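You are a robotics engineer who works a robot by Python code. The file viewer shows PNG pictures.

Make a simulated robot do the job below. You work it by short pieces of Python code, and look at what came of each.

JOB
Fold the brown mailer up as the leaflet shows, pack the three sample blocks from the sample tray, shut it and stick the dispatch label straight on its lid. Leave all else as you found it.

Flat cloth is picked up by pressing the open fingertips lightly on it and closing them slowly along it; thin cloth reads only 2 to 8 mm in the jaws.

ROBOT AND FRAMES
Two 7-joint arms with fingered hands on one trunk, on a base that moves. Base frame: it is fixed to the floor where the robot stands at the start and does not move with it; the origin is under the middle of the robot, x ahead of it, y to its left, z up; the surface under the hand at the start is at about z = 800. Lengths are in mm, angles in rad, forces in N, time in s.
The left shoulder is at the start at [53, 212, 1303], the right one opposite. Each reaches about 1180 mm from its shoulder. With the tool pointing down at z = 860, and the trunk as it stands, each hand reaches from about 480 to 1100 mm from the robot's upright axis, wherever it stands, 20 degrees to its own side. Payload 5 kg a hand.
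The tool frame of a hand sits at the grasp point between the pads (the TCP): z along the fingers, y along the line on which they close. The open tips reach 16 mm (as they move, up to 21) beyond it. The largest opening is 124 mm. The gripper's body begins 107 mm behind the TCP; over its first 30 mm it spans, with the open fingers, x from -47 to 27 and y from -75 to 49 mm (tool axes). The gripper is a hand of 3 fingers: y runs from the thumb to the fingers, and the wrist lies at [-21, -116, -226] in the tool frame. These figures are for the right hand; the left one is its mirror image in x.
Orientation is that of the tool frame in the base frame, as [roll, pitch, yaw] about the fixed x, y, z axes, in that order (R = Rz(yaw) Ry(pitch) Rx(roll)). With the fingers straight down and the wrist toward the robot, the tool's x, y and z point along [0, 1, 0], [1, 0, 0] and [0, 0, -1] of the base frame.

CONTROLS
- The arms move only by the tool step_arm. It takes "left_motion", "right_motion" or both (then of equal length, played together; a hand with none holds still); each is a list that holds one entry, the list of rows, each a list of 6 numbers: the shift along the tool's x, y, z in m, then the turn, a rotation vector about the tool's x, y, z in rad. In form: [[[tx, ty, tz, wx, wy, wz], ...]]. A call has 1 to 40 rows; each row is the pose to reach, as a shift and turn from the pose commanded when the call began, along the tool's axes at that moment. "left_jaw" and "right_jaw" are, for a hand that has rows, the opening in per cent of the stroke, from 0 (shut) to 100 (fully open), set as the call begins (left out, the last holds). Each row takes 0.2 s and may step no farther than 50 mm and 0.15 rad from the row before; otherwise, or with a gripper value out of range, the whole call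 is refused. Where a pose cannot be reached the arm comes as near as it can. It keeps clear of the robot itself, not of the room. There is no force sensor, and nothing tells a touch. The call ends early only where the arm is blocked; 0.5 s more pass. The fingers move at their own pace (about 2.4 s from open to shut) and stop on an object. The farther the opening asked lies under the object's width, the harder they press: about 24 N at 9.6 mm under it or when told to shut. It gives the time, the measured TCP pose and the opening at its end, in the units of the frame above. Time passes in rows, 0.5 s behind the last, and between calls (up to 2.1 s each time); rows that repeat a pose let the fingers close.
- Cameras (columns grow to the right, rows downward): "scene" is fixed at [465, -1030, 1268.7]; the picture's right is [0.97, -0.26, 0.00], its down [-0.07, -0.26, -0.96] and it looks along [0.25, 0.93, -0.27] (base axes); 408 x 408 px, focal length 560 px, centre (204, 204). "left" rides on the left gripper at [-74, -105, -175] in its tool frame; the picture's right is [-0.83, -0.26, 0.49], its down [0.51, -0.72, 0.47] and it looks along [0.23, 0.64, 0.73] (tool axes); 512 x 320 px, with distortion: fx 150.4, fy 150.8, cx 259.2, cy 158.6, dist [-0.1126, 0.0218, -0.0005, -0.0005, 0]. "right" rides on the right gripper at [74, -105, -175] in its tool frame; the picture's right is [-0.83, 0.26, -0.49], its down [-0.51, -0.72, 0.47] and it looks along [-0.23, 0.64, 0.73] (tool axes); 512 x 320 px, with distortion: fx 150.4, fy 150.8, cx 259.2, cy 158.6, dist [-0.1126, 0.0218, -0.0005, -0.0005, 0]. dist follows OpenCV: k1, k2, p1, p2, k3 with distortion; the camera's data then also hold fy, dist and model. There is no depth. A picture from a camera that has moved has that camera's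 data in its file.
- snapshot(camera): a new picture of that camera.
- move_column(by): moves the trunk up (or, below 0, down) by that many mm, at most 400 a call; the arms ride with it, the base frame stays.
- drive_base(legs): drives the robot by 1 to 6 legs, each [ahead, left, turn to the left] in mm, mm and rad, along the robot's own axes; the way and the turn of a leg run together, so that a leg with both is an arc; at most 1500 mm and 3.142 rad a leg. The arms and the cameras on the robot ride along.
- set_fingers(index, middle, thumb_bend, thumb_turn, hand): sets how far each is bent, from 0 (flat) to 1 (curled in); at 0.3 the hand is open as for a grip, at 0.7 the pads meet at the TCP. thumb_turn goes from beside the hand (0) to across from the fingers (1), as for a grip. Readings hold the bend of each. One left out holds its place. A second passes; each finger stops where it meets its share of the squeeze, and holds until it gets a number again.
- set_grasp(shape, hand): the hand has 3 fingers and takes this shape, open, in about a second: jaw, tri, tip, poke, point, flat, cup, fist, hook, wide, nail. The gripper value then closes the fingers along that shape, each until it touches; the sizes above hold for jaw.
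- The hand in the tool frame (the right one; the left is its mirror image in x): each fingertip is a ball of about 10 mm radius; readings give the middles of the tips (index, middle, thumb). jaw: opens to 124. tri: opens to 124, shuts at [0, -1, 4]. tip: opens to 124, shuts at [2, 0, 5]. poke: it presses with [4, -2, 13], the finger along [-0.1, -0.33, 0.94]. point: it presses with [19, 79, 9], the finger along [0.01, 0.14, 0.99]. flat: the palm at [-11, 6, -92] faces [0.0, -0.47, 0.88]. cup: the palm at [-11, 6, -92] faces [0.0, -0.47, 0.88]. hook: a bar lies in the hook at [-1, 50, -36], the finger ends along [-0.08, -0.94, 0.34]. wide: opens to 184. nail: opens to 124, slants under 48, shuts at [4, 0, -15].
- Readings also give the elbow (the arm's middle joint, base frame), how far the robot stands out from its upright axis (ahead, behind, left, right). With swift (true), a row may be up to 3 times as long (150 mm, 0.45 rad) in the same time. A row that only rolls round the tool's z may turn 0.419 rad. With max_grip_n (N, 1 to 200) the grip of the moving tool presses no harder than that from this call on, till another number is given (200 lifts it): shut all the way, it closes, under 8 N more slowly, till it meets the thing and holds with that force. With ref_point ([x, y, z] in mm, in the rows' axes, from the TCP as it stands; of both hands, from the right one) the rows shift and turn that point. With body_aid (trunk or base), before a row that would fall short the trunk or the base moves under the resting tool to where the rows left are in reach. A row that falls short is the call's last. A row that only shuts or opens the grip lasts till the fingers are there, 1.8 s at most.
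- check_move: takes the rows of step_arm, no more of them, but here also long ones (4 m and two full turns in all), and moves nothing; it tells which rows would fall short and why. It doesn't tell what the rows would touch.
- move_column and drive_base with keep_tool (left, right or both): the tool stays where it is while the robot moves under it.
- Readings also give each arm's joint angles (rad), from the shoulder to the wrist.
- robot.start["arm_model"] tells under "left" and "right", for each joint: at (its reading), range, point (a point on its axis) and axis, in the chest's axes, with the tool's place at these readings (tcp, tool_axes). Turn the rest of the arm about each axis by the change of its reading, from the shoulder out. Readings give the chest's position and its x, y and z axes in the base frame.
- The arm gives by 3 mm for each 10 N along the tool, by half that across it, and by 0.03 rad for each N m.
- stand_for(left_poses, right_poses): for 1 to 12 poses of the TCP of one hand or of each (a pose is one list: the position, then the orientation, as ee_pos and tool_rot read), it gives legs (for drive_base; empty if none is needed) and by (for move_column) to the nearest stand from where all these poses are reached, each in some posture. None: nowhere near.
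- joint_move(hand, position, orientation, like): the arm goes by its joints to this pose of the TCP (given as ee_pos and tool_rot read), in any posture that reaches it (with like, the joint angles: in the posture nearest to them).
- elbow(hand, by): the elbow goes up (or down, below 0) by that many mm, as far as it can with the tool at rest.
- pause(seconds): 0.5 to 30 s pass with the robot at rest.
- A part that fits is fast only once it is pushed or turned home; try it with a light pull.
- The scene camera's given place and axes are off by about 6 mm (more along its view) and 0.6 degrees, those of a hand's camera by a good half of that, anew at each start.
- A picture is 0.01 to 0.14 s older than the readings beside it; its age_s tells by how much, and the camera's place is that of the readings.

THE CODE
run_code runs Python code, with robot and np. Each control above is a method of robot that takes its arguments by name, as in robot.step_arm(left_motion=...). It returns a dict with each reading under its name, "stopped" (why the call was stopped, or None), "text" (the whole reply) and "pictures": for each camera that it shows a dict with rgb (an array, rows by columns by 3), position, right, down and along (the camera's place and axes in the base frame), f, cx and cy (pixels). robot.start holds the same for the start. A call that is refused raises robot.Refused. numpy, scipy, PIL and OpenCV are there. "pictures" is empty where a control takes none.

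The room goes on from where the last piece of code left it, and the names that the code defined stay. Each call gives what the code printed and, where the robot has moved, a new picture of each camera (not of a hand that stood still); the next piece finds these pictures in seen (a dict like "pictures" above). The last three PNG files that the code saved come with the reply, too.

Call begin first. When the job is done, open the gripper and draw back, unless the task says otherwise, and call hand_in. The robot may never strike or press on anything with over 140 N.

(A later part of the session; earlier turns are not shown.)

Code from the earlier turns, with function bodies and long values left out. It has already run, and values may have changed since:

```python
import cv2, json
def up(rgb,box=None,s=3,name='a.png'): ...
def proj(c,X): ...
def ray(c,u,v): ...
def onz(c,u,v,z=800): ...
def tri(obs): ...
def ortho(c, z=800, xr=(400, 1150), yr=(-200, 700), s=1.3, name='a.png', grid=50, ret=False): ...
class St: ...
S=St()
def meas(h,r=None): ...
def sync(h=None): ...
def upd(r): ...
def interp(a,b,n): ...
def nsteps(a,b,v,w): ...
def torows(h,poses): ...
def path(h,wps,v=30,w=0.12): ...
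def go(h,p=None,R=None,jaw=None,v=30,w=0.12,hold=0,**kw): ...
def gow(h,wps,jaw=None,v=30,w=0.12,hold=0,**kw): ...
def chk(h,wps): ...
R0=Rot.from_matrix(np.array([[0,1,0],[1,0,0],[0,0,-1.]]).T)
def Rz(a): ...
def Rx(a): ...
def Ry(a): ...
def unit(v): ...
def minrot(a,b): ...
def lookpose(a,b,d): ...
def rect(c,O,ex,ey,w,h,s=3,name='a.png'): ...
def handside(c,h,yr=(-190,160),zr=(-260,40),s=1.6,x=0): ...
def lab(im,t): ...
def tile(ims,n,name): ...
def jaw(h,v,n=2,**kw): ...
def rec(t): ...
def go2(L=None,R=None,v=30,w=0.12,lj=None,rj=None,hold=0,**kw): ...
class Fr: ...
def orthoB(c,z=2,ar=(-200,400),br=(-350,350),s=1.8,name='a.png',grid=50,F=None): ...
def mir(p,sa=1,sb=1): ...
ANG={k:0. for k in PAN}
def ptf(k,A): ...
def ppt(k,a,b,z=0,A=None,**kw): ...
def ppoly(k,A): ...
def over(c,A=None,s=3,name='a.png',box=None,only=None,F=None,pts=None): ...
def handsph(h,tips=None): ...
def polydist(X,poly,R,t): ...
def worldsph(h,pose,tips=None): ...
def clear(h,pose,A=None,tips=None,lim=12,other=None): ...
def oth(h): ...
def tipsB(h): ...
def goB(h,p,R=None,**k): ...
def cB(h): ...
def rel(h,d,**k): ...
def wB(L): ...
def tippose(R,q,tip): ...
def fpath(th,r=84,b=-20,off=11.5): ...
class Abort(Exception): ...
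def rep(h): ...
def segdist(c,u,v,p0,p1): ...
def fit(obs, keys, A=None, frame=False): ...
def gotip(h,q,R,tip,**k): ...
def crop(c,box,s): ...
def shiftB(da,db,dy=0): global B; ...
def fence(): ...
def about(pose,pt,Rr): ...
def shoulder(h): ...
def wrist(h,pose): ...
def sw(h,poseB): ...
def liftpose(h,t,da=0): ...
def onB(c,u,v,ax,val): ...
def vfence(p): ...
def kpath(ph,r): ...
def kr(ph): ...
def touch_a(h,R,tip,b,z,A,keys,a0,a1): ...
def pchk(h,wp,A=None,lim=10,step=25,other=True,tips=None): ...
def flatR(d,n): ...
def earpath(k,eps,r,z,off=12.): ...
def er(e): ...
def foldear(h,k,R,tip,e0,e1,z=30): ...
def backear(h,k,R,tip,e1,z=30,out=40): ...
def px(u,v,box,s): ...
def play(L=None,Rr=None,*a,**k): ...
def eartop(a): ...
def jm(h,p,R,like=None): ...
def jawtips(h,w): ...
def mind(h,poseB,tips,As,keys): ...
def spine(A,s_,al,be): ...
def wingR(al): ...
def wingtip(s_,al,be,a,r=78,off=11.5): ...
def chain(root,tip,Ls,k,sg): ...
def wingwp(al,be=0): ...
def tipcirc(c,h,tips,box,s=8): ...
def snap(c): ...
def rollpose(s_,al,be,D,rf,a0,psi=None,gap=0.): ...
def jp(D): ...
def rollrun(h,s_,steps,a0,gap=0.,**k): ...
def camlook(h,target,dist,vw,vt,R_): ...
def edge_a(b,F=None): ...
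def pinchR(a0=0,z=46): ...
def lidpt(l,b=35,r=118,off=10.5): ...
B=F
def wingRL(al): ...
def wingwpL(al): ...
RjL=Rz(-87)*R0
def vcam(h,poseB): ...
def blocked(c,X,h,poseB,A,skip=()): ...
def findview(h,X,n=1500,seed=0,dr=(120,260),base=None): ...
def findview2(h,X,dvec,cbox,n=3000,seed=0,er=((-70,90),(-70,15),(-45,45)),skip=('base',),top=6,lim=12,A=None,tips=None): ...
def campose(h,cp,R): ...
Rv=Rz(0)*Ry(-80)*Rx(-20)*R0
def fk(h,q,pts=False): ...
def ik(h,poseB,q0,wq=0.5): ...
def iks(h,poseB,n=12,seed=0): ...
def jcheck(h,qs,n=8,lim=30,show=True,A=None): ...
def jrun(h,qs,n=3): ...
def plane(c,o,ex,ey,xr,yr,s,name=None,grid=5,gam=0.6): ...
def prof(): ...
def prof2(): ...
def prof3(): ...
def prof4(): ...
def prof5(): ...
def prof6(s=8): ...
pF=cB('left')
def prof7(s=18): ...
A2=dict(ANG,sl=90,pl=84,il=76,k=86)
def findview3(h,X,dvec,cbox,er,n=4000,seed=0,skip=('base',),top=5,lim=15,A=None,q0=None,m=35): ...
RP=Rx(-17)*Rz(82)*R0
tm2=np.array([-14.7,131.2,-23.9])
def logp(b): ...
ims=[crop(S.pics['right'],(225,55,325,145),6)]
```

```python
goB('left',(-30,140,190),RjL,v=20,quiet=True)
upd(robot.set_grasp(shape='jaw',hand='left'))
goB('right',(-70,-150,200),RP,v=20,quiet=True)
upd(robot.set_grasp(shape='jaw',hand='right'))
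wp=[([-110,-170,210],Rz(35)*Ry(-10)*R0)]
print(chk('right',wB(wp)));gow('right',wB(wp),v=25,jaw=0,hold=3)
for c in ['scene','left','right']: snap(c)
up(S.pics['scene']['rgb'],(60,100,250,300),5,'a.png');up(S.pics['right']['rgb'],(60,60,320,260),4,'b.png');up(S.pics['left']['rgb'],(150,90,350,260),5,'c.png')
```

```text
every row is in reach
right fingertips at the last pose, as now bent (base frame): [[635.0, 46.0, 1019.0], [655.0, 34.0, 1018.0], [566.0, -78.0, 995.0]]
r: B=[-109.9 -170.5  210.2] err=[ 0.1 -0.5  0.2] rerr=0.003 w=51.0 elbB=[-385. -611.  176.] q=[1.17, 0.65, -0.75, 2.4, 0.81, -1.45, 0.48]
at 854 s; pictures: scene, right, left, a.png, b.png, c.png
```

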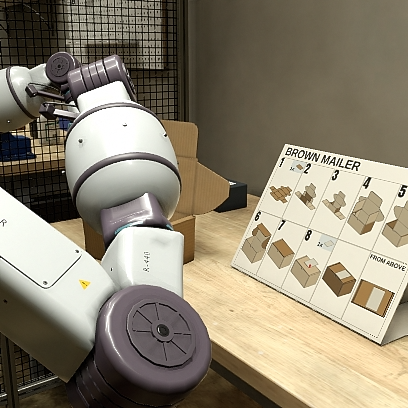

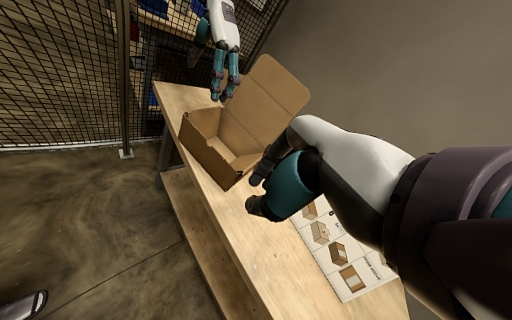

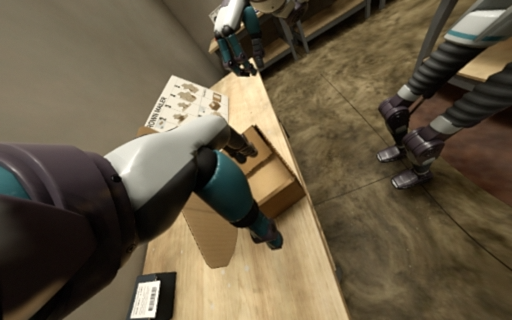

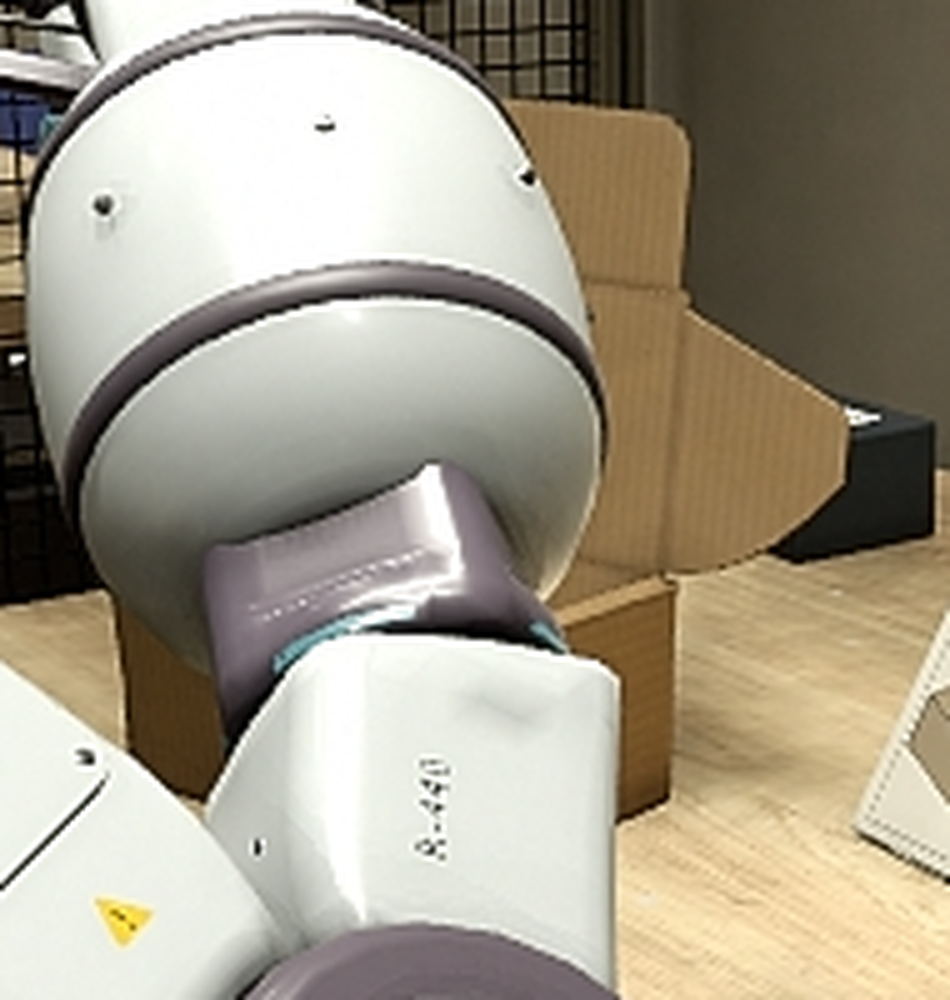

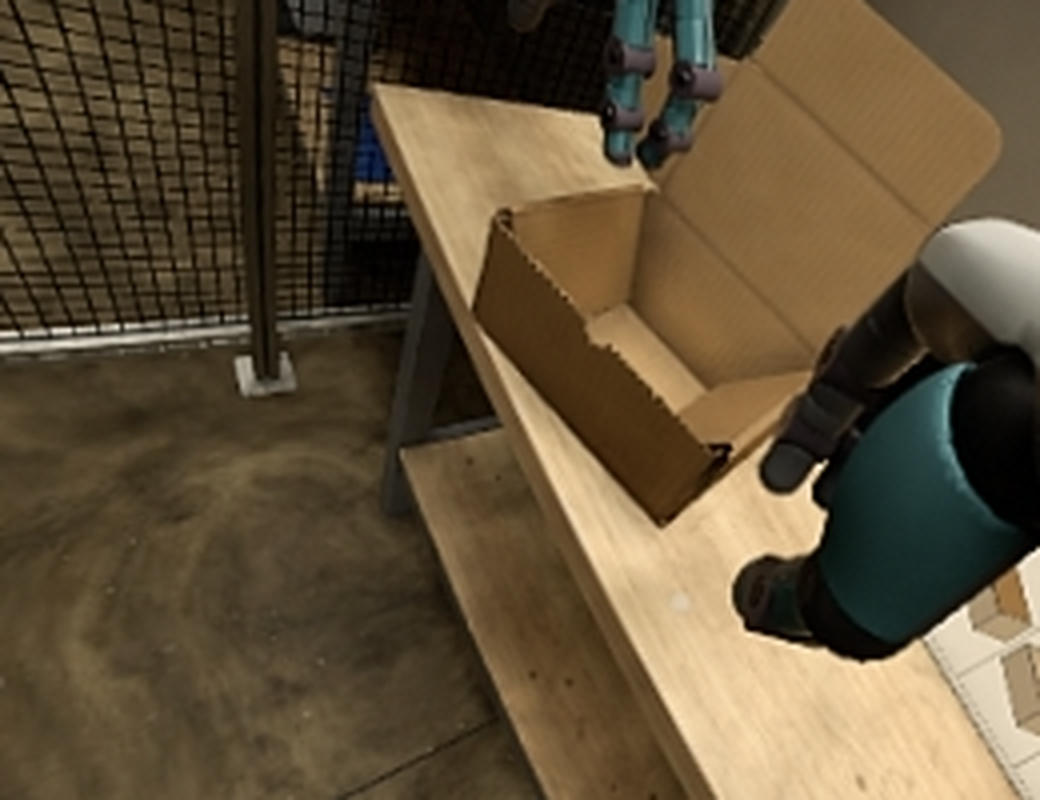

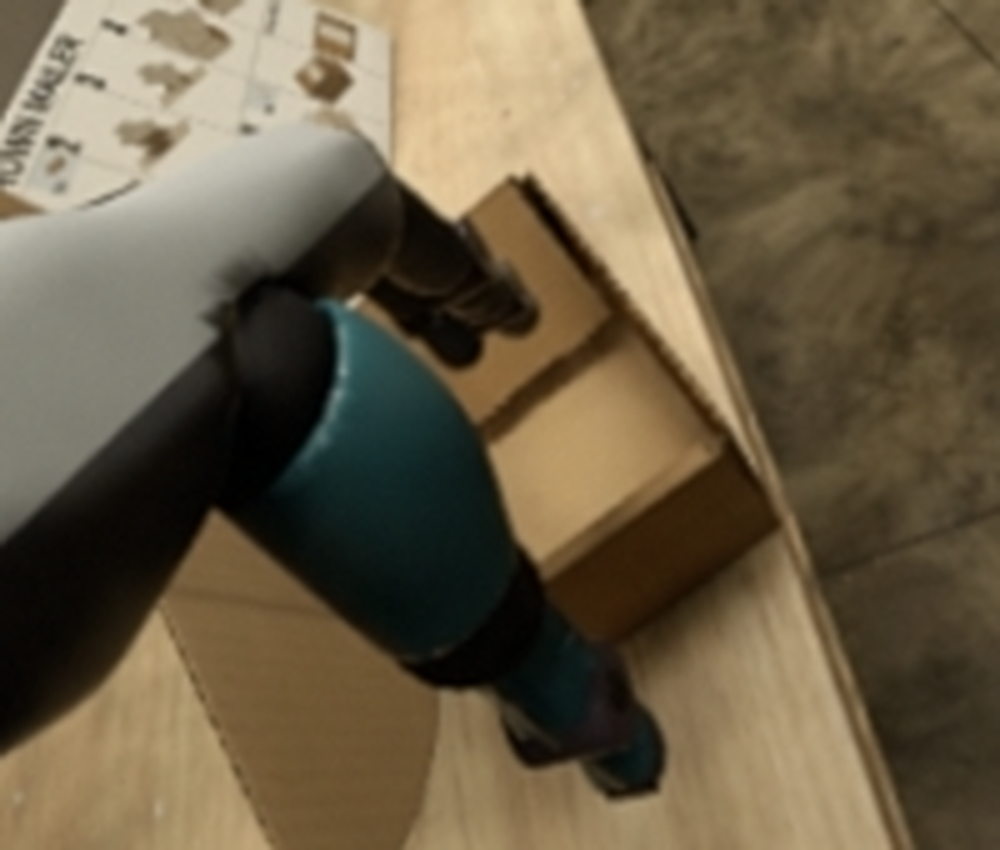

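```python
cr,cl,cs=S.pics['right'],S.pics['left'],S.pics['scene']
obs=[(cr,178,138.75,'base',(-67,108)),(cr,225.75,191.5,'base',(-67,-108)),(cr,184.25,115.5,'f',(-167.5,103.5)),(cr,238.75,175,'f',(-167.5,-103.5)),
(cr,216.75,135.75,'il',(60.5,317)),(cr,221.25,107.5,'il',(63,216.5)),(cr,237,157,'ir',(60.5,-317)),
(cr,226.25,109.25,'k',(167.5,96),(167.5,-96)),(cr,257.5,143.75,'k',(167.5,96),(167.5,-96)),(cr,248.75,76.25,'lid',(297.5,96),(297.5,-96)),(cr,291.25,115,'lid',(297.5,96),(297.5,-96)),
(cl,306.2,194,'base',(-67,108)),(cl,294.8,179.4,'sl',(-67,210)),(cl,255.4,125.2,'f',(-167.5,-103.5)),
(cs,193.6,260,'base',(67,-108)),(cs,195.2,217,'sr',(67,-210)),(cs,197.6,160,'lid',(297.5,-96))]
A3,F=fit(obs,['f','k','lid','sl','sr','il','ir'],dict(A2,pl=70,pr=58),frame=True)
ANG.update(A3);B=F;print(B.o,B.yaw)
over(cr,ANG,4,'a.png',box=(150,40,320,210))
```

```text
{'f': 85.7, 'k': 84.3, 'lid': -4.2, 'sl': 88.9, 'sr': 88.7, 'il': 90.2, 'ir': 88.8, 'da': 18.3, 'db': 15.4, 'dyaw': 12.0} res [-0.1  0.7 -0.1  1.3  0.1 -0.6  0.4 -1.   0.4 -0.8 -0.2 -0.3  3.6 -1.2
 -1.1  1.   0.2 -0.4  0.9  0.1 -0.8  0.1  0.1 -1.7 -0.2 -0.4 -1.6  0.2
  0.1 -0.2]
[646.40262321 202.10004545 800.        ] 36.401002412500304
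at 854 s; pictures: a.png
```

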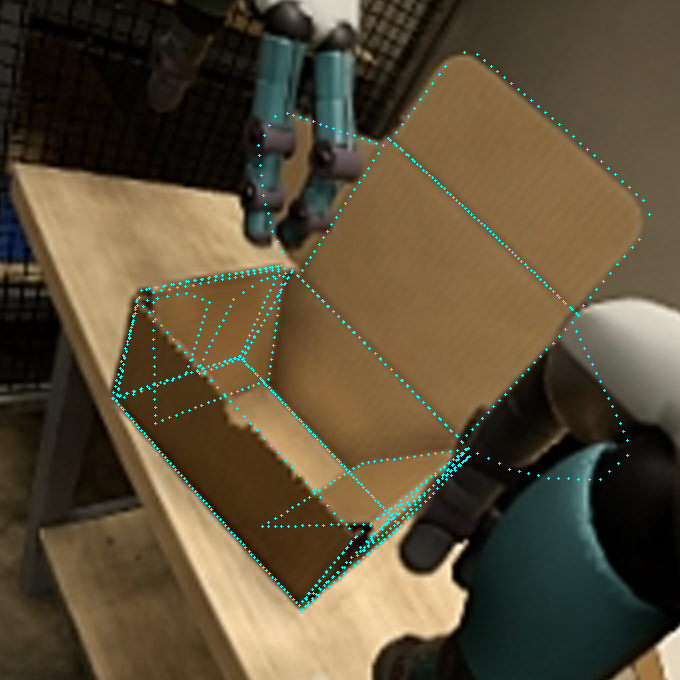

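```python
ANG.update(pl=82,il=78,sl=89)
RjL=Rz(-88)*R0
jaw('left',jp(72),6)
wp=[([8,100,170],RjL),([8,97,100],RjL),([8,97,46],RjL)]
pchk('left',wp,lim=4);print(chk('left',wB(wp)))
gow('left',wB(wp),v=15)
goB('left',[8,98.5,46],RjL,jaw=0,hold=12,max_grip_n=5,quiet=True);jaw('left',0,6)
print(rep('left'),tipsB('left').round(1).tolist())
```

```text
near ([8.0, 97.0, 46.0], {'il': (3, 'index')})
every row is in reach
left fingertips at the last pose, as now bent (base frame): [[610.0, 252.0, 841.0], [629.0, 265.0, 841.0], [572.0, 313.0, 843.0]]
l: B=[ 6.5 95.2 46.5] err=[-1.5 -1.8  0.5] rerr=0.003 w=52.6 elbB=[-271.  530.  193.] q=[0.79, 0.95, -0.37, 1.92, 1.42, -1.28, -0.67]
l: B=[ 7.4 97.2 46.2] err=[-0.6 -1.3  0.2] rerr=0.001 w=13.3 elbB=[-272.  529.  194.] q=[0.79, 0.95, -0.37, 1.92, 1.42, -1.28, -0.67] [[-0.1, 84.4, 41.7], [23.6, 83.6, 41.9], [5.7, 119.1, 43.1]]
at 867 s; pictures: scene, right, left
```

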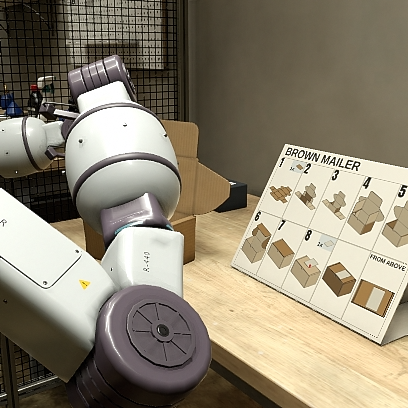

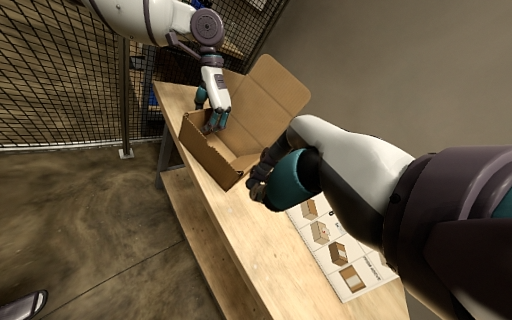

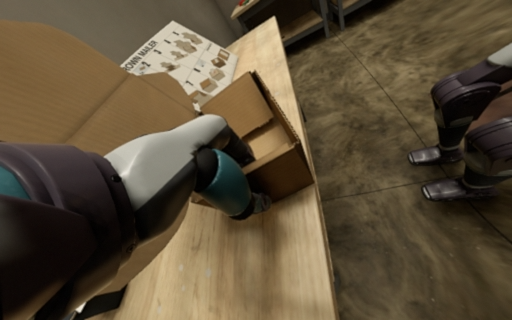

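```python
hp=cB('left');Bn=Fr(np.array([664.6,220.6,800.]),22.0)
go('left',*Bn.pose(*hp),v=5,w=0.03);B=Bn
print(tipsB('left').round(1).tolist(),fence())
wv=campose('right',(-132,103,114),Rv)
wp=[([-60,-150,250],Rz(15)*Ry(-45)*Rx(-10)*R0),(wv[0]+[-45,-50,60],Rv),(wv[0]+[-25,0,0],Rv)]
bad=pchk('right',wp,lim=20);t=chk('right',wB(wp));print(t)
if not bad and 'every row' in t:
    gow('right',wB(wp),v=25);tile([prof6(12)],1,'a.png')
```

```text
l: B=[57.1 97.4 47. ] err=[-0.7 -0.1  1. ] rerr=0.007 w=13.2 elbB=[-231.  487.  190.] q=[0.96, 0.87, -0.44, 1.7, 1.53, -1.44, -1.0]
[[-0.1, 85.4, 42.5], [23.6, 84.7, 42.8], [5.6, 120.1, 43.8]] 289
every row is in reach
right fingertips at the last pose, as now bent (base frame): [[678.0, 207.0, 997.0], [677.0, 181.0, 997.0], [674.0, 195.0, 988.0]]
r: B=[ -2.1 -26.2 193.6] err=[-0.3  0.2  0.4] rerr=0.008 w=0.0 elbB=[-416. -366.   35.] q=[0.93, 0.04, -1.22, 1.72, -1.55, -1.4, 1.31]
at 873 s; pictures: scene, right, left, a.png
```

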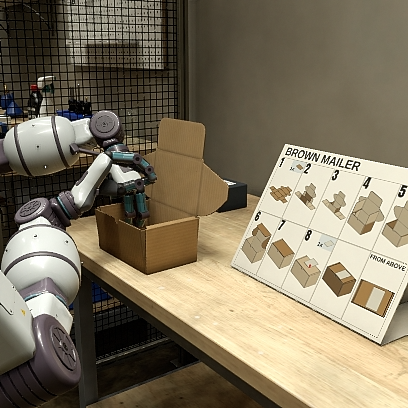

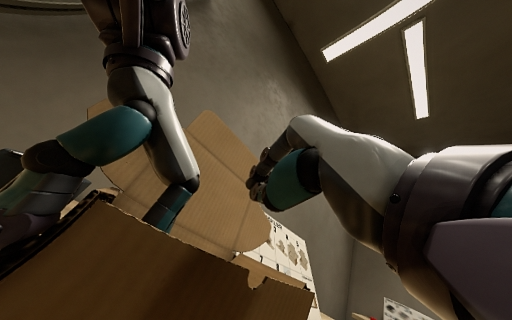

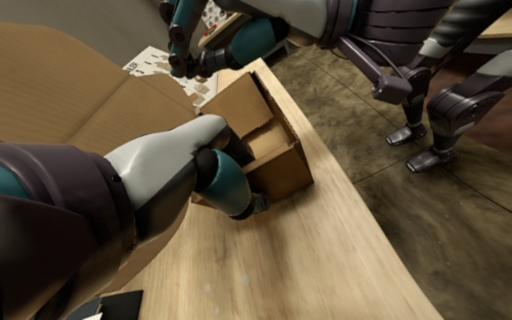

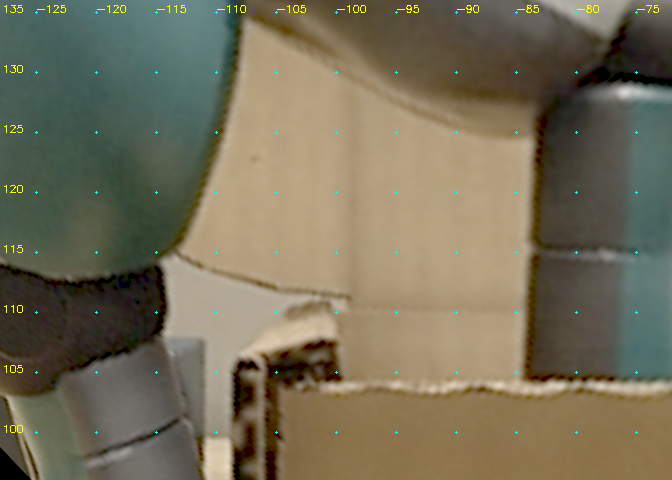

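```python
goB('right',wv[0]+[-3,1,-1],Rv,v=8,quiet=True)
def tipd(h):
    T=np.array(S.last[h+'_fingertips']);return round(float((T[0,1]+T[1,1])/2-T[2,1]),1)
ims=[prof7(14)];print(tipd('left'))
for F_ in [8,11,15,20,200]:
    goB('left',[8,101,45],RjL,jaw=0,hold=5,max_grip_n=F_,quiet=True);print(F_,tipd('left'),S.last['left_grip_width'],tipsB('left').round(1).tolist());ims.append(prof7(14))
tile(ims,3,'a.png')
```

```text
35.4
8 32.6 12.3 [[-2.4, 87.4, 41.9], [22.2, 85.4, 42.0], [6.6, 119.0, 43.9]]
11 32.1 10.2 [[-1.1, 89.0, 41.4], [22.8, 87.3, 42.0], [6.6, 120.1, 44.0]]
15 25.2 9.8 [[-0.0, 91.5, 40.8], [22.3, 90.2, 41.2], [8.4, 116.0, 42.7]]
20 25.1 6.5 [[1.1, 92.9, 41.7], [22.0, 90.0, 41.6], [7.9, 116.5, 42.7]]
200 24.9 5.5 [[1.7, 92.0, 41.3], [23.9, 91.3, 41.3], [7.8, 116.5, 42.8]]
at 881 s; pictures: scene, right, left, a.png
```

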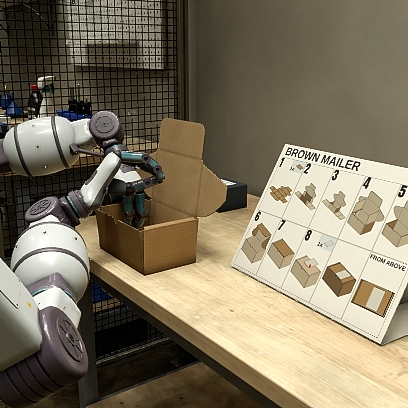

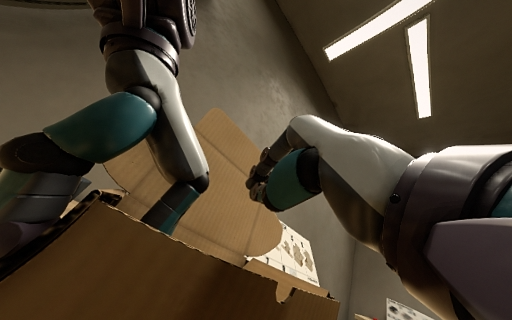

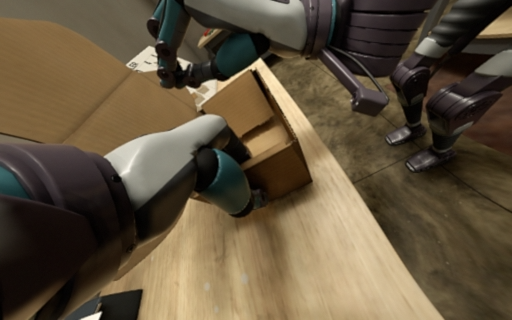

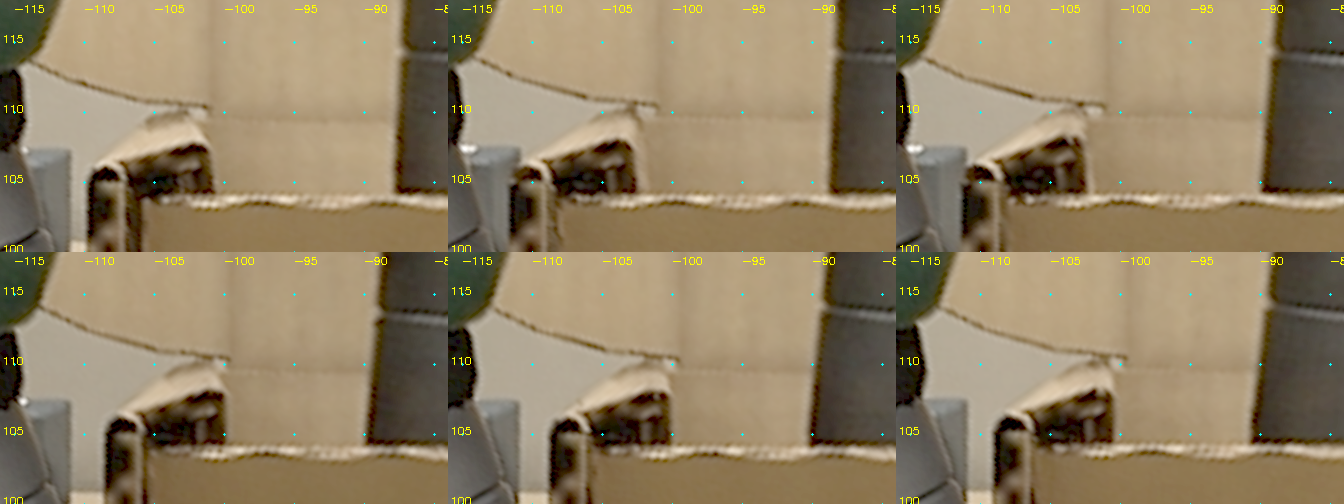

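```python
goB('left',[8,103,45],RjL,quiet=True);ims=[]
for D in [27,31,38,52]:
    jaw('left',jp(D),3);print(D,tipd('left'),tipsB('left').round(1).tolist());ims.append(prof7(18))
tile(ims,2,'a.png')
```

```text
27 27.6 [[2.2, 93.1, 40.5], [23.4, 92.4, 40.5], [8.5, 120.2, 42.6]]
31 27.9 [[0.5, 90.8, 41.6], [23.4, 90.5, 41.8], [6.8, 118.5, 42.3]]
38 36.6 [[0.1, 83.9, 41.6], [23.0, 84.2, 42.2], [6.8, 120.5, 43.1]]
52 51.8 [[-0.4, 78.1, 41.3], [23.5, 76.3, 41.3], [7.3, 128.9, 43.1]]
at 886 s; pictures: scene, left, a.png
```

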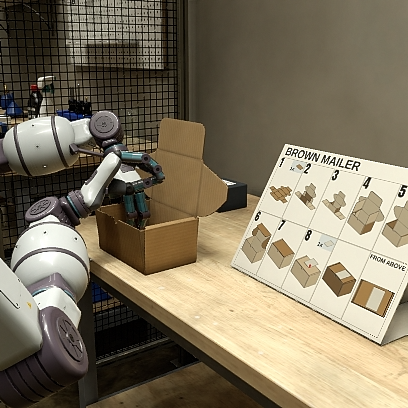

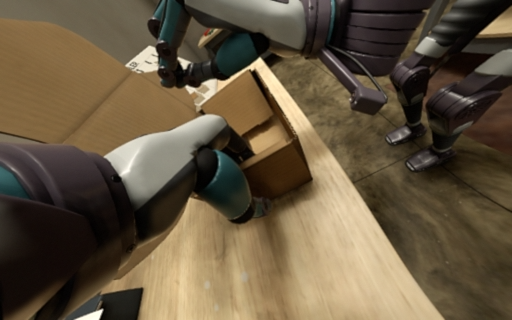

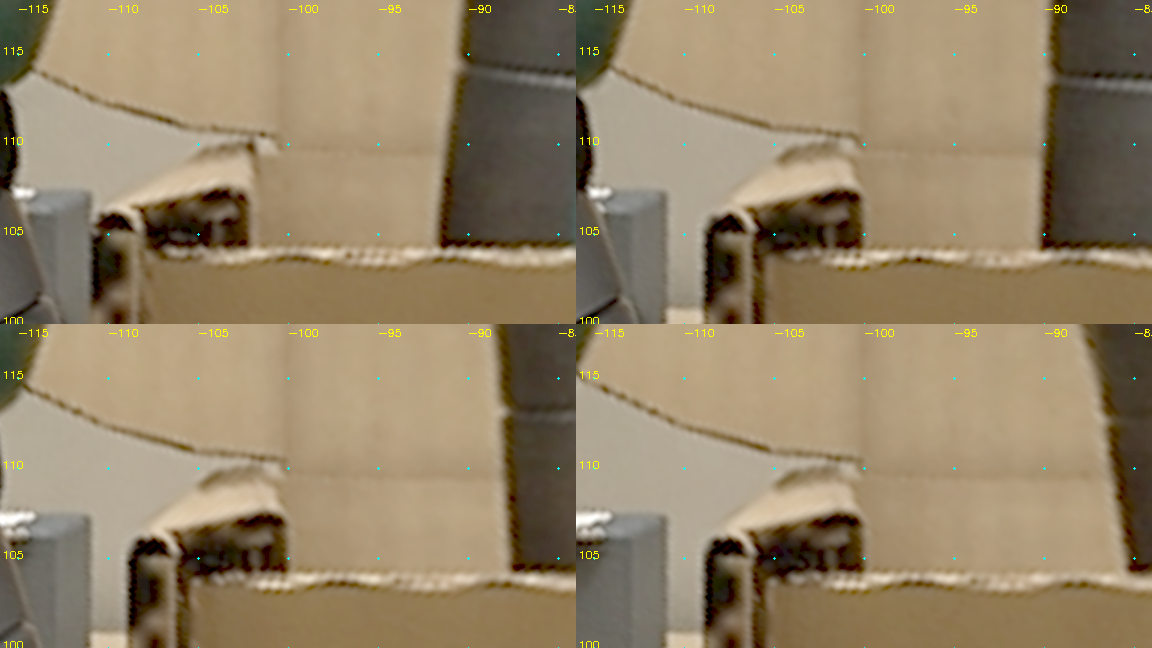

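```python
ANG.update(pl=80,il=100,sl=90)
jaw('left',jp(70),3)
gow('left',wB([([8,103,135],RjL),([-10,135,160],RjL)]),v=15,quiet=True)
i0=prof7(18)
upd(robot.set_grasp(shape='fist',hand='left'));upd(robot.pause(seconds=0.8))
upd(robot.set_fingers(hand='left',thumb_bend=0.3,thumb_turn=1.0));upd(robot.pause(seconds=0.8));print(S.last['left_fingertips'])
RF=Rx(-10)*Rz(-90)*R0;tf=np.array([3,19,-30.])
w_=tippose(RF,(-8,101.5,114),tf);print(clear('left',B.pose(*w_),lim=20,other=oth('left')))
gow('left',wB([(w_[0]+[0,5,30],RF),w_]),v=10)
tile([i0],1,'a.png');tile([prof6(12)],1,'b.png')
```

```text
[[-7.8, -6.0, -70.6], [12.6, -9.0, -68.8], [-0.2, -72.1, 2.1]]
{'fl': (16, 'index'), 'sl': (10, 'middle'), 'pl': (8, 'middle'), 'il': (8, 'middle')}
l: B=[-12.2 116.4  80.9] err=[-1.2  1.4 -0.3] rerr=0.004 w=83.3 elbB=[-393.  422.  198.] q=[0.88, 0.92, -0.32, 1.71, 1.73, -1.44, -1.1]
at 896 s; pictures: scene, left, a.png, b.png
```

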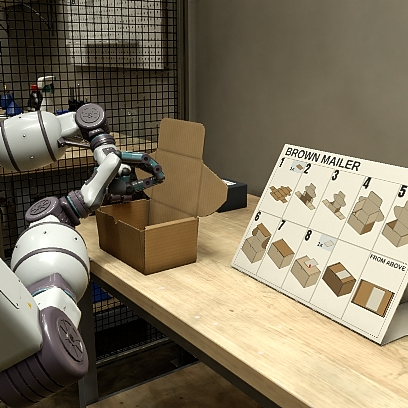

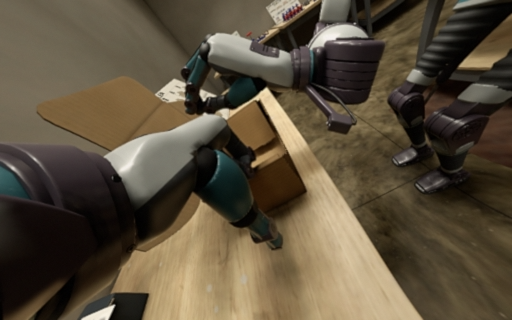

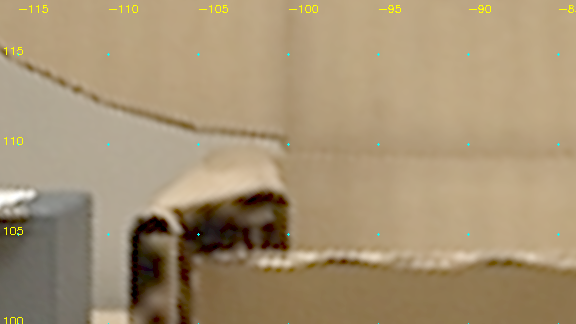

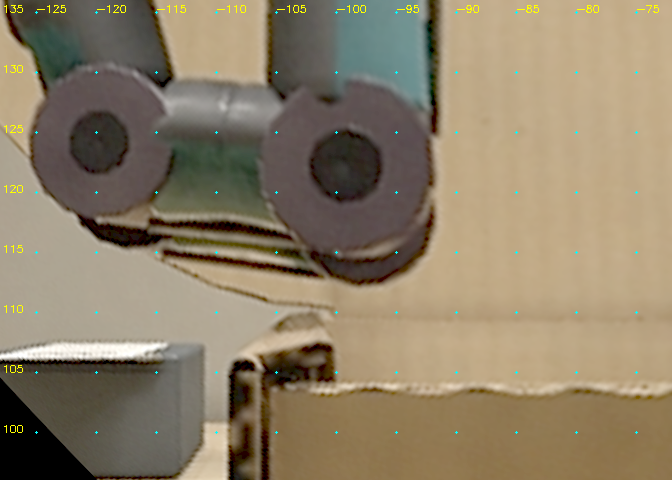

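```python
pF=cB('left');ims=[]
goB('left',pF[0]+[0,-6,-3],pF[1],v=3,quiet=True)
for dz in [9,13,17,20]:
    goB('left',pF[0]+[0,-6.5,-dz],pF[1],v=2,quiet=True,tol=18);print(dz,rep('left')[:62],S.last['left_fingertips'][:2]);ims.append(prof7(14))
goB('left',pF[0]+[0,-6,10],pF[1],v=4,quiet=True);ims.append(prof7(14))
tile(ims,3,'a.png')
```

```text
9 l: B=[-10.7 108.   74.3] err=[ 0.3 -0.5  2.1] rerr=0.005 w=83. [[-7.8, -6.0, -70.6], [12.6, -9.0, -68.8]]
13 l: B=[-10.5 107.4  73.8] err=[ 0.5 -1.1  5.6] rerr=0.007 w=83. [[-7.8, -6.0, -70.6], [13.4, -9.0, -70.2]]
17 l: B=[-10.9 107.5  73.8] err=[ 0.1 -1.   9.6] rerr=0.012 w=83. [[-7.8, -6.0, -70.6], [12.9, -8.1, -70.5]]
20 l: B=[-10.4 107.4  70.8] err=[ 0.6 -1.1  9.6] rerr=0.015 w=83. [[-7.8, -6.0, -70.6], [12.9, -8.1, -70.5]]
at 903 s; pictures: scene, left, a.png
```

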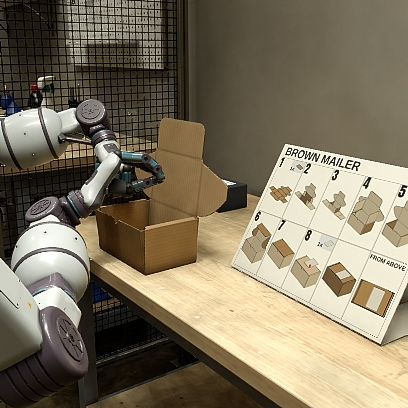

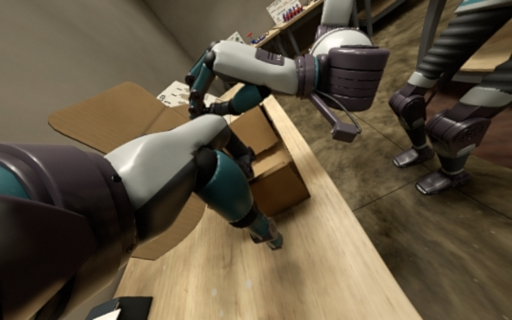

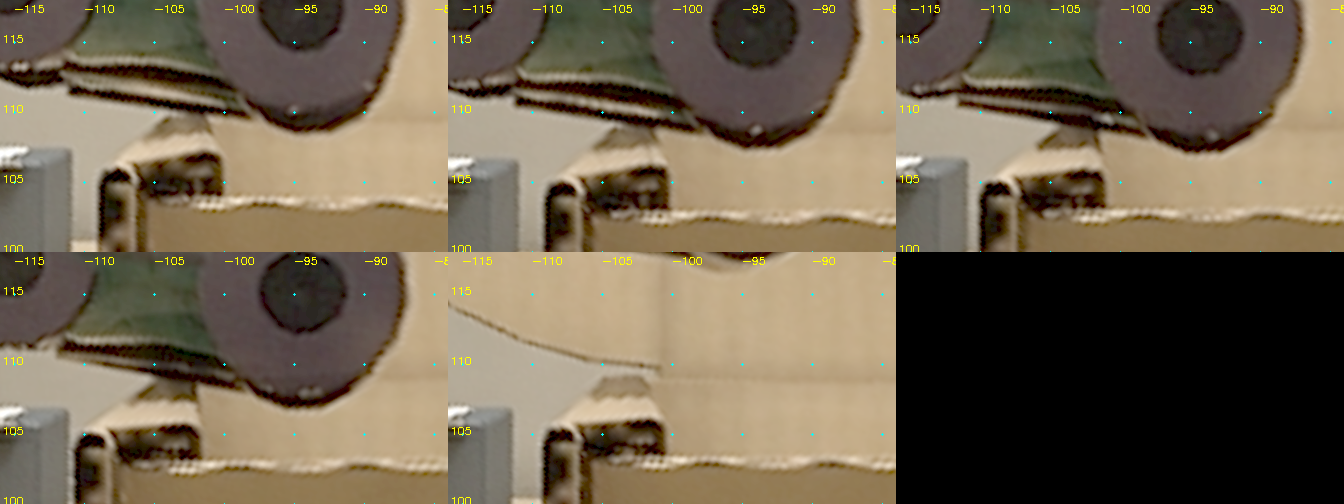

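```python
ANG.update(pl=85,il=95)
goB('left',(-10,130,165),RjL,v=15,quiet=True)
wp=[(wv[0]+[-45,-50,60],Rv),([-60,-150,250],Rz(15)*Ry(-45)*Rx(-10)*R0),([-45,-150,200],Rz(60)*Ry(-10)*R0),([-25,-140,170],Rx(10)*Rz(90)*R0)]
bad=pchk('right',wp,lim=15);t=chk('right',wB(wp));print(t)
if not bad and 'every row' in t:
    gow('right',wB(wp),v=25)
    upd(robot.set_grasp(shape='jaw',hand='left'));jaw('left',jp(70),8)
    gow('left',wB([([-5,105,150],RjL),([-5,105,55],RjL)]),v=15,quiet=True)
    goB('left',[-5,105,52],RjL,jaw=0,hold=8,max_grip_n=15,quiet=True);jaw('left',0,4);print(rep('left'),tipsB('left').round(1).tolist())
    upd(robot.set_grasp(shape='fist',hand='right'));upd(robot.pause(seconds=0.8))
    upd(robot.set_fingers(hand='right',thumb_bend=0.3,thumb_turn=1.0));upd(robot.pause(seconds=0.8));print(S.last['right_fingertips'])
    for c in ['scene','left','right']: snap(c)
    i1=over(S.pics['right'],ANG,5,None,box=(170,100,340,260),only=['sr','pr','ir','f']);i2=over(S.pics['left'],ANG,5,None,box=(190,70,360,230),only=['sl','sr','pr','ir','f'])
    tile([i1,i2],2,'a.png')
```

```text
every row is in reach
right fingertips at the last pose, as now bent (base frame): [[681.0, 83.0, 966.0], [706.0, 90.0, 968.0], [695.0, 77.0, 968.0]]
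r: B=[ -25.6 -140.6  169.9] err=[-0.6 -0.6 -0.1] rerr=0.003 w=0.0 elbB=[-299. -591.  230.] q=[1.44, 0.48, -0.94, 1.73, 1.6, -1.29, -0.69]
l: B=[ -4.8 105.5  52.2] err=[0.2 0.5 0.2] rerr=0.002 w=3.6 elbB=[-378.  413.  198.] q=[0.93, 0.9, -0.42, 1.74, 1.54, -1.44, -0.98] [[-12.2, 95.7, 47.2], [10.5, 94.1, 45.9], [-4.9, 119.9, 48.2]]
[[8.6, -6.0, -70.5], [-13.6, -8.2, -68.5], [-0.2, -72.1, 2.3]]
at 924 s; pictures: scene, right, left, a.png
```

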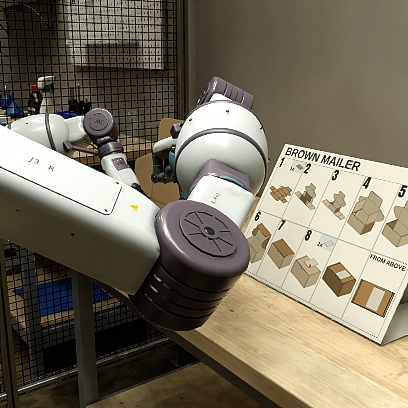

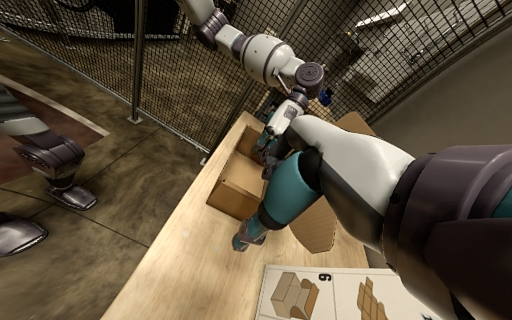

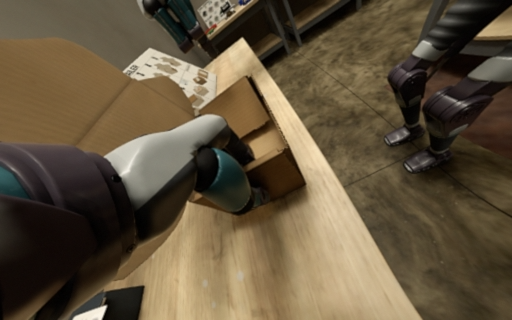

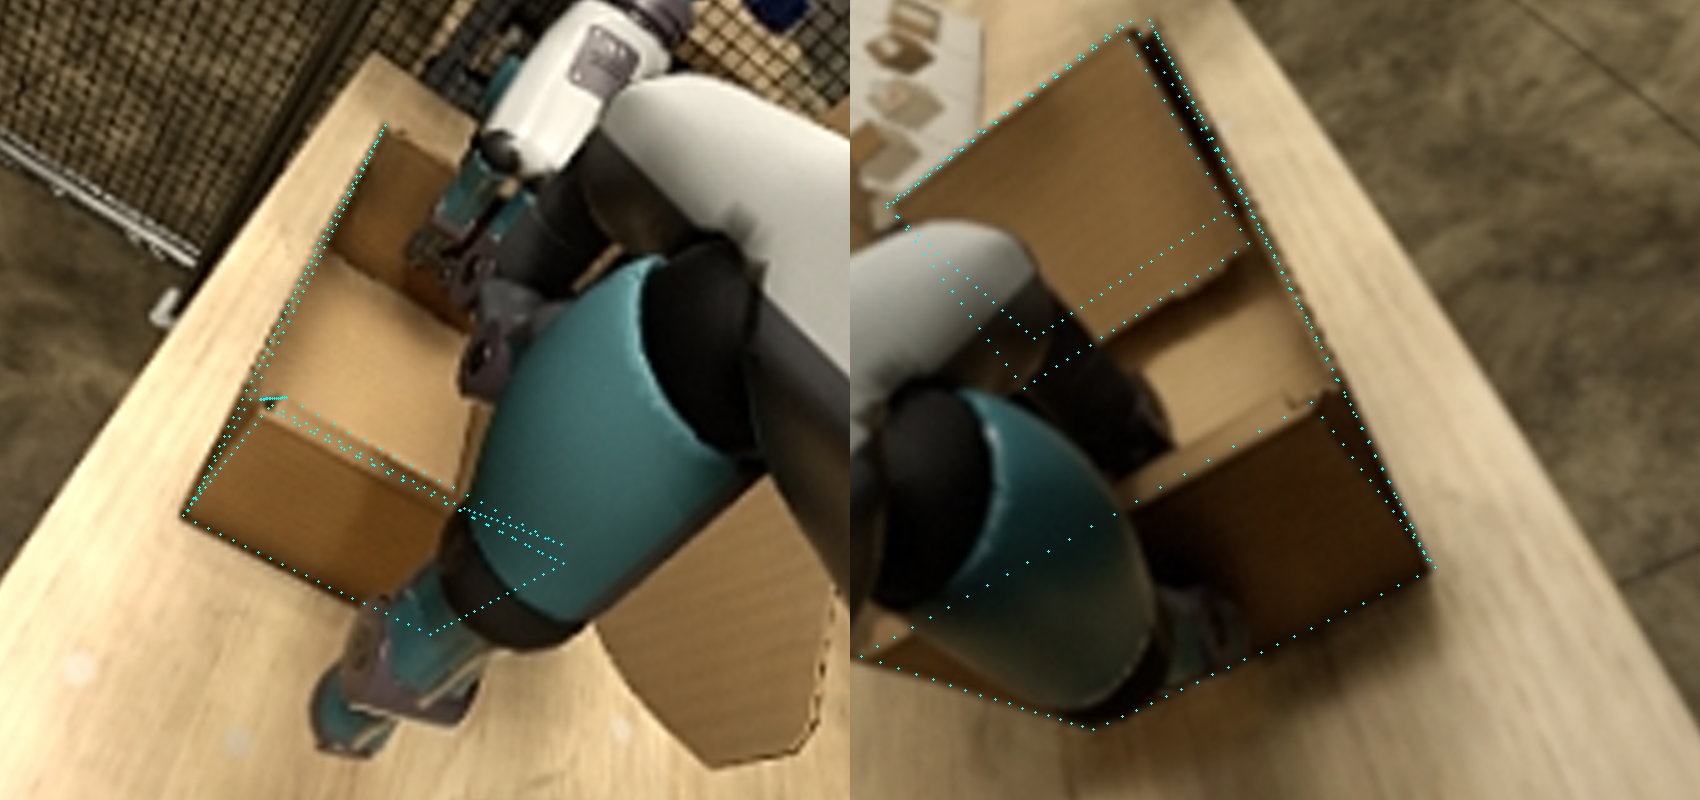

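```python
RFr=Rx(10)*Rz(90)*R0;tfr=np.array([-3,17,-30.])
w_=tippose(RFr,(-8,-103,109),tfr);print(clear('right',B.pose(*w_),lim=20,other=oth('right')))
gow('right',wB([(w_[0]+[0,0,30],RFr),(w_[0]+[0,0,4],RFr)]),v=10,quiet=True)
def lview(): snap('left');return crop(S.pics['left'],(190,60,290,170),4)
ims=[lview()];pG=w_
for dz,db in [(4,0),(9,3),(11,5),(14,7),(17,8)]:
    goB('right',pG[0]+[0,db,-dz],RFr,v=1.5,quiet=True,tol=18);print(dz,rep('right')[:62],S.last['right_fingertips'][:2]);ims.append(lview())
tile(ims,3,'a.png')
```

```text
{'fr': (12, 'index'), 'sr': (5, 'middle'), 'pr': (1, 'middle'), 'ir': (1, 'middle')}
4 r: B=[ -10.  -113.9   76.6] err=[1.  0.6 4.1] rerr=0.008 w=83. [[8.6, -6.0, -70.5], [-13.6, -8.1, -70.0]]
9 r: B=[  -9.7 -110.4   74.7] err=[1.3 1.1 7.2] rerr=0.011 w=83. [[8.6, -6.0, -70.5], [-13.8, -8.7, -70.9]]
11 r: B=[ -10.5 -109.8   73.3] err=[ 0.5 -0.2  7.8] rerr=0.014 w= [[8.6, -6.0, -70.5], [-13.8, -8.7, -70.9]]
14 r: B=[  -9.5 -108.4   73.4] err=[ 1.5 -0.9 10.9] rerr=0.018 w= [[8.6, -6.0, -70.5], [-14.4, -8.0, -71.9]]
17 r: B=[ -10.6 -106.6   71.7] err=[ 0.4 -0.1 12.2] rerr=0.022 w= [[8.6, -6.0, -70.5], [-13.5, -8.0, -73.1]]
at 932 s; pictures: scene, right, a.png
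```

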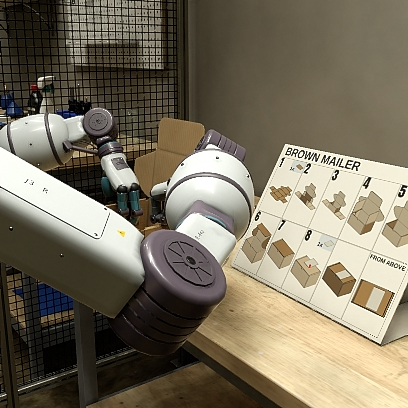

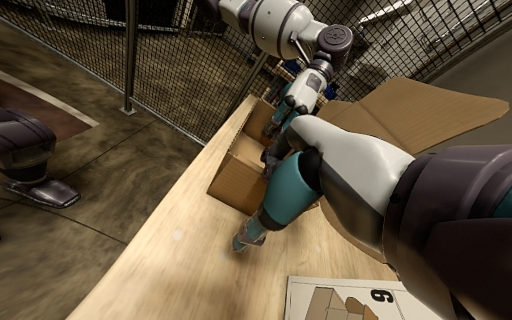

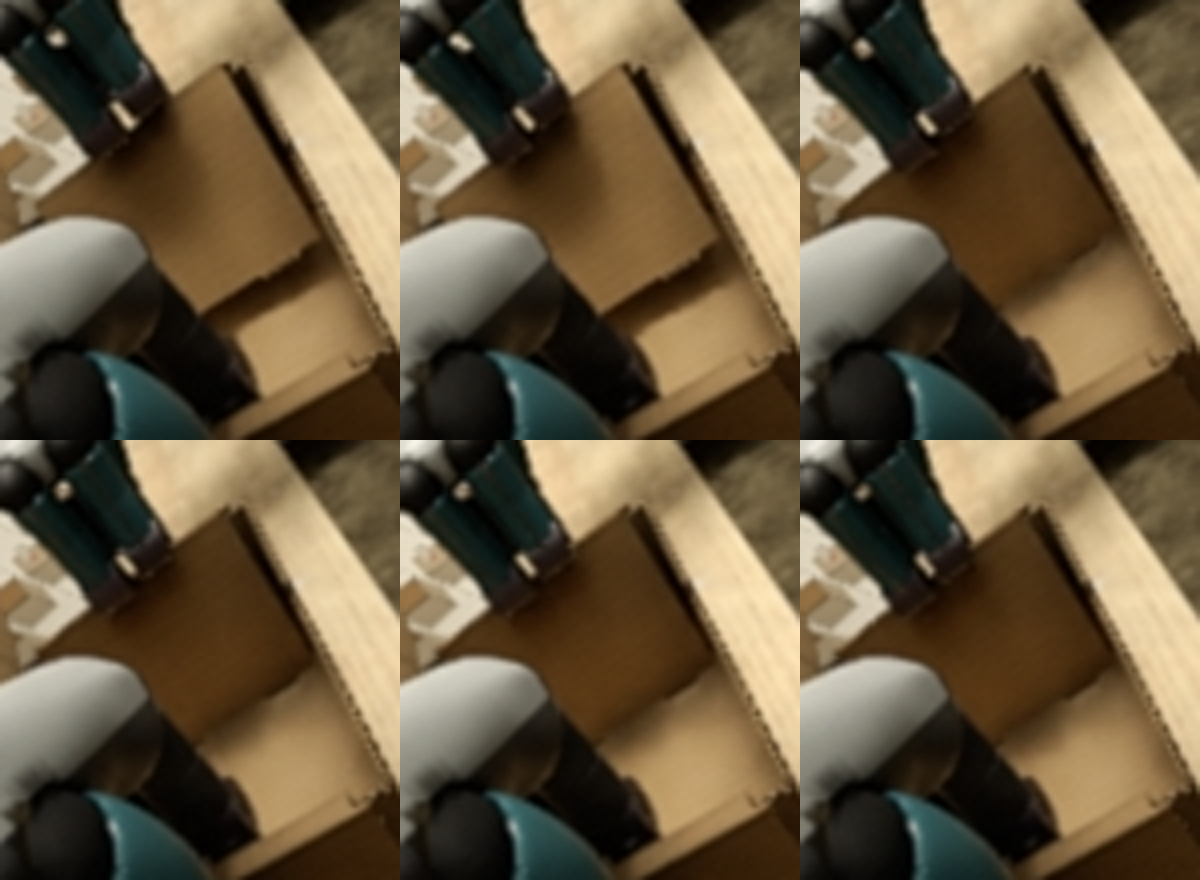

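```python
snap('left');c1=S.pics['left']
goB('right',pG[0]+[0,8,0],RFr,v=3,quiet=True,tol=18);goB('right',pG[0]+[-10,-15,75],RFr,v=15,quiet=True)
snap('left');c2=S.pics['left']
def flapview(c,angs,s=7):
    im=crop(c,(215,65,290,150),s).copy()
    for t_,col in zip(angs,[(0,255,255),(255,0,255),(0,255,0),(255,255,0)]):
        A=dict(ANG,sr=90,pr=75,ir=t_-75)
        for a_ in np.linspace(-60,60,25):
            u=(proj(c,B.p(ppt('ir',a_,-317,A=A)))-[215,65])*s;cv2.circle(im,(int(u[0]),int(u[1])),1,col,-1)
    return im
tile([flapview(c1,[140,150,160,170]),flapview(c2,[140,150,160,170])],2,'a.png')
```

```text
at 935 s; pictures: scene, right, a.png
```

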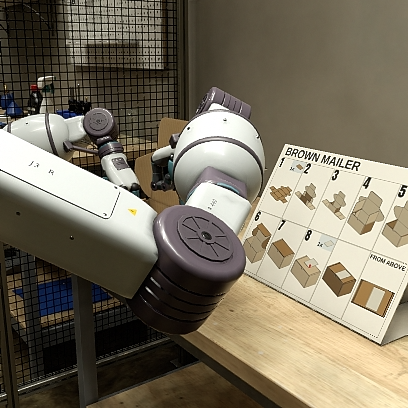

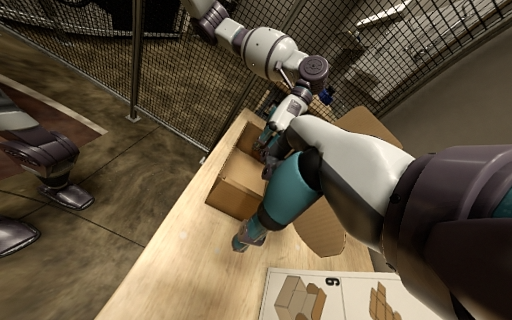

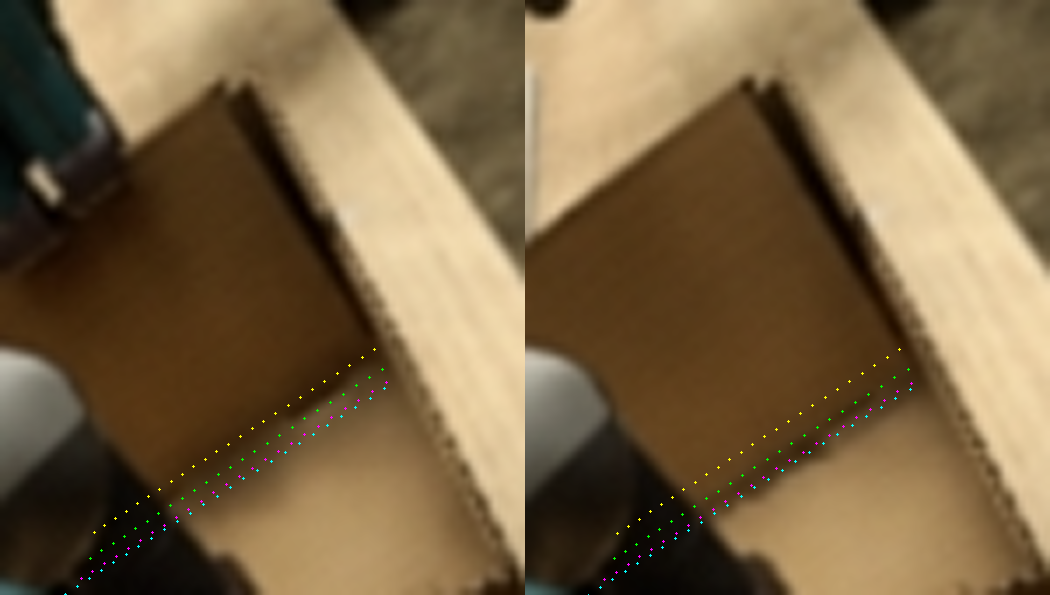

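```python
ANG.update(sr=90,pr=80,ir=79)
Rj=Rz(90)*R0
goB('right',(-5,-110,165),Rj,v=15,quiet=True)
upd(robot.set_grasp(shape='jaw',hand='right'));jaw('right',jp(72),8)
wp=[([0,-97,140],Rj),([0,-97,46],Rj)]
pchk('right',wp,lim=3)
gow('right',wB(wp),v=15,quiet=True)
goB('right',[0,-100,46],Rj,jaw=0,hold=6,max_grip_n=12,quiet=True);print(tipd('right'))
goB('right',[0,-103,45],Rj,jaw=0,hold=6,max_grip_n=200,quiet=True,v=1);print(tipd('right'),rep('right'),tipsB('right').round(1).tolist())
snap('left');c1=S.pics['left']
for D in [28,38,60]: jaw('right',jp(D),3)
snap('left');c2=S.pics['left']
tile([flapview(c1,[160,170,180]),flapview(c2,[160,170,180])],2,'a.png')
```

```text
near ([0.0, -97.0, 46.0], {'ir': (2, 'index')})
34.8
24.6 r: B=[   0.9 -103.4   45.5] err=[ 0.9 -0.4  0.5] rerr=0.004 w=8.7 elbB=[-282. -537.  212.] q=[1.43, 0.36, -1.12, 1.55, 1.42, -1.25, -0.72] [[-6.7, -93.2, 40.8], [17.2, -93.5, 42.6], [1.2, -118.0, 43.6]]
at 951 s; pictures: scene, right, a.png
```

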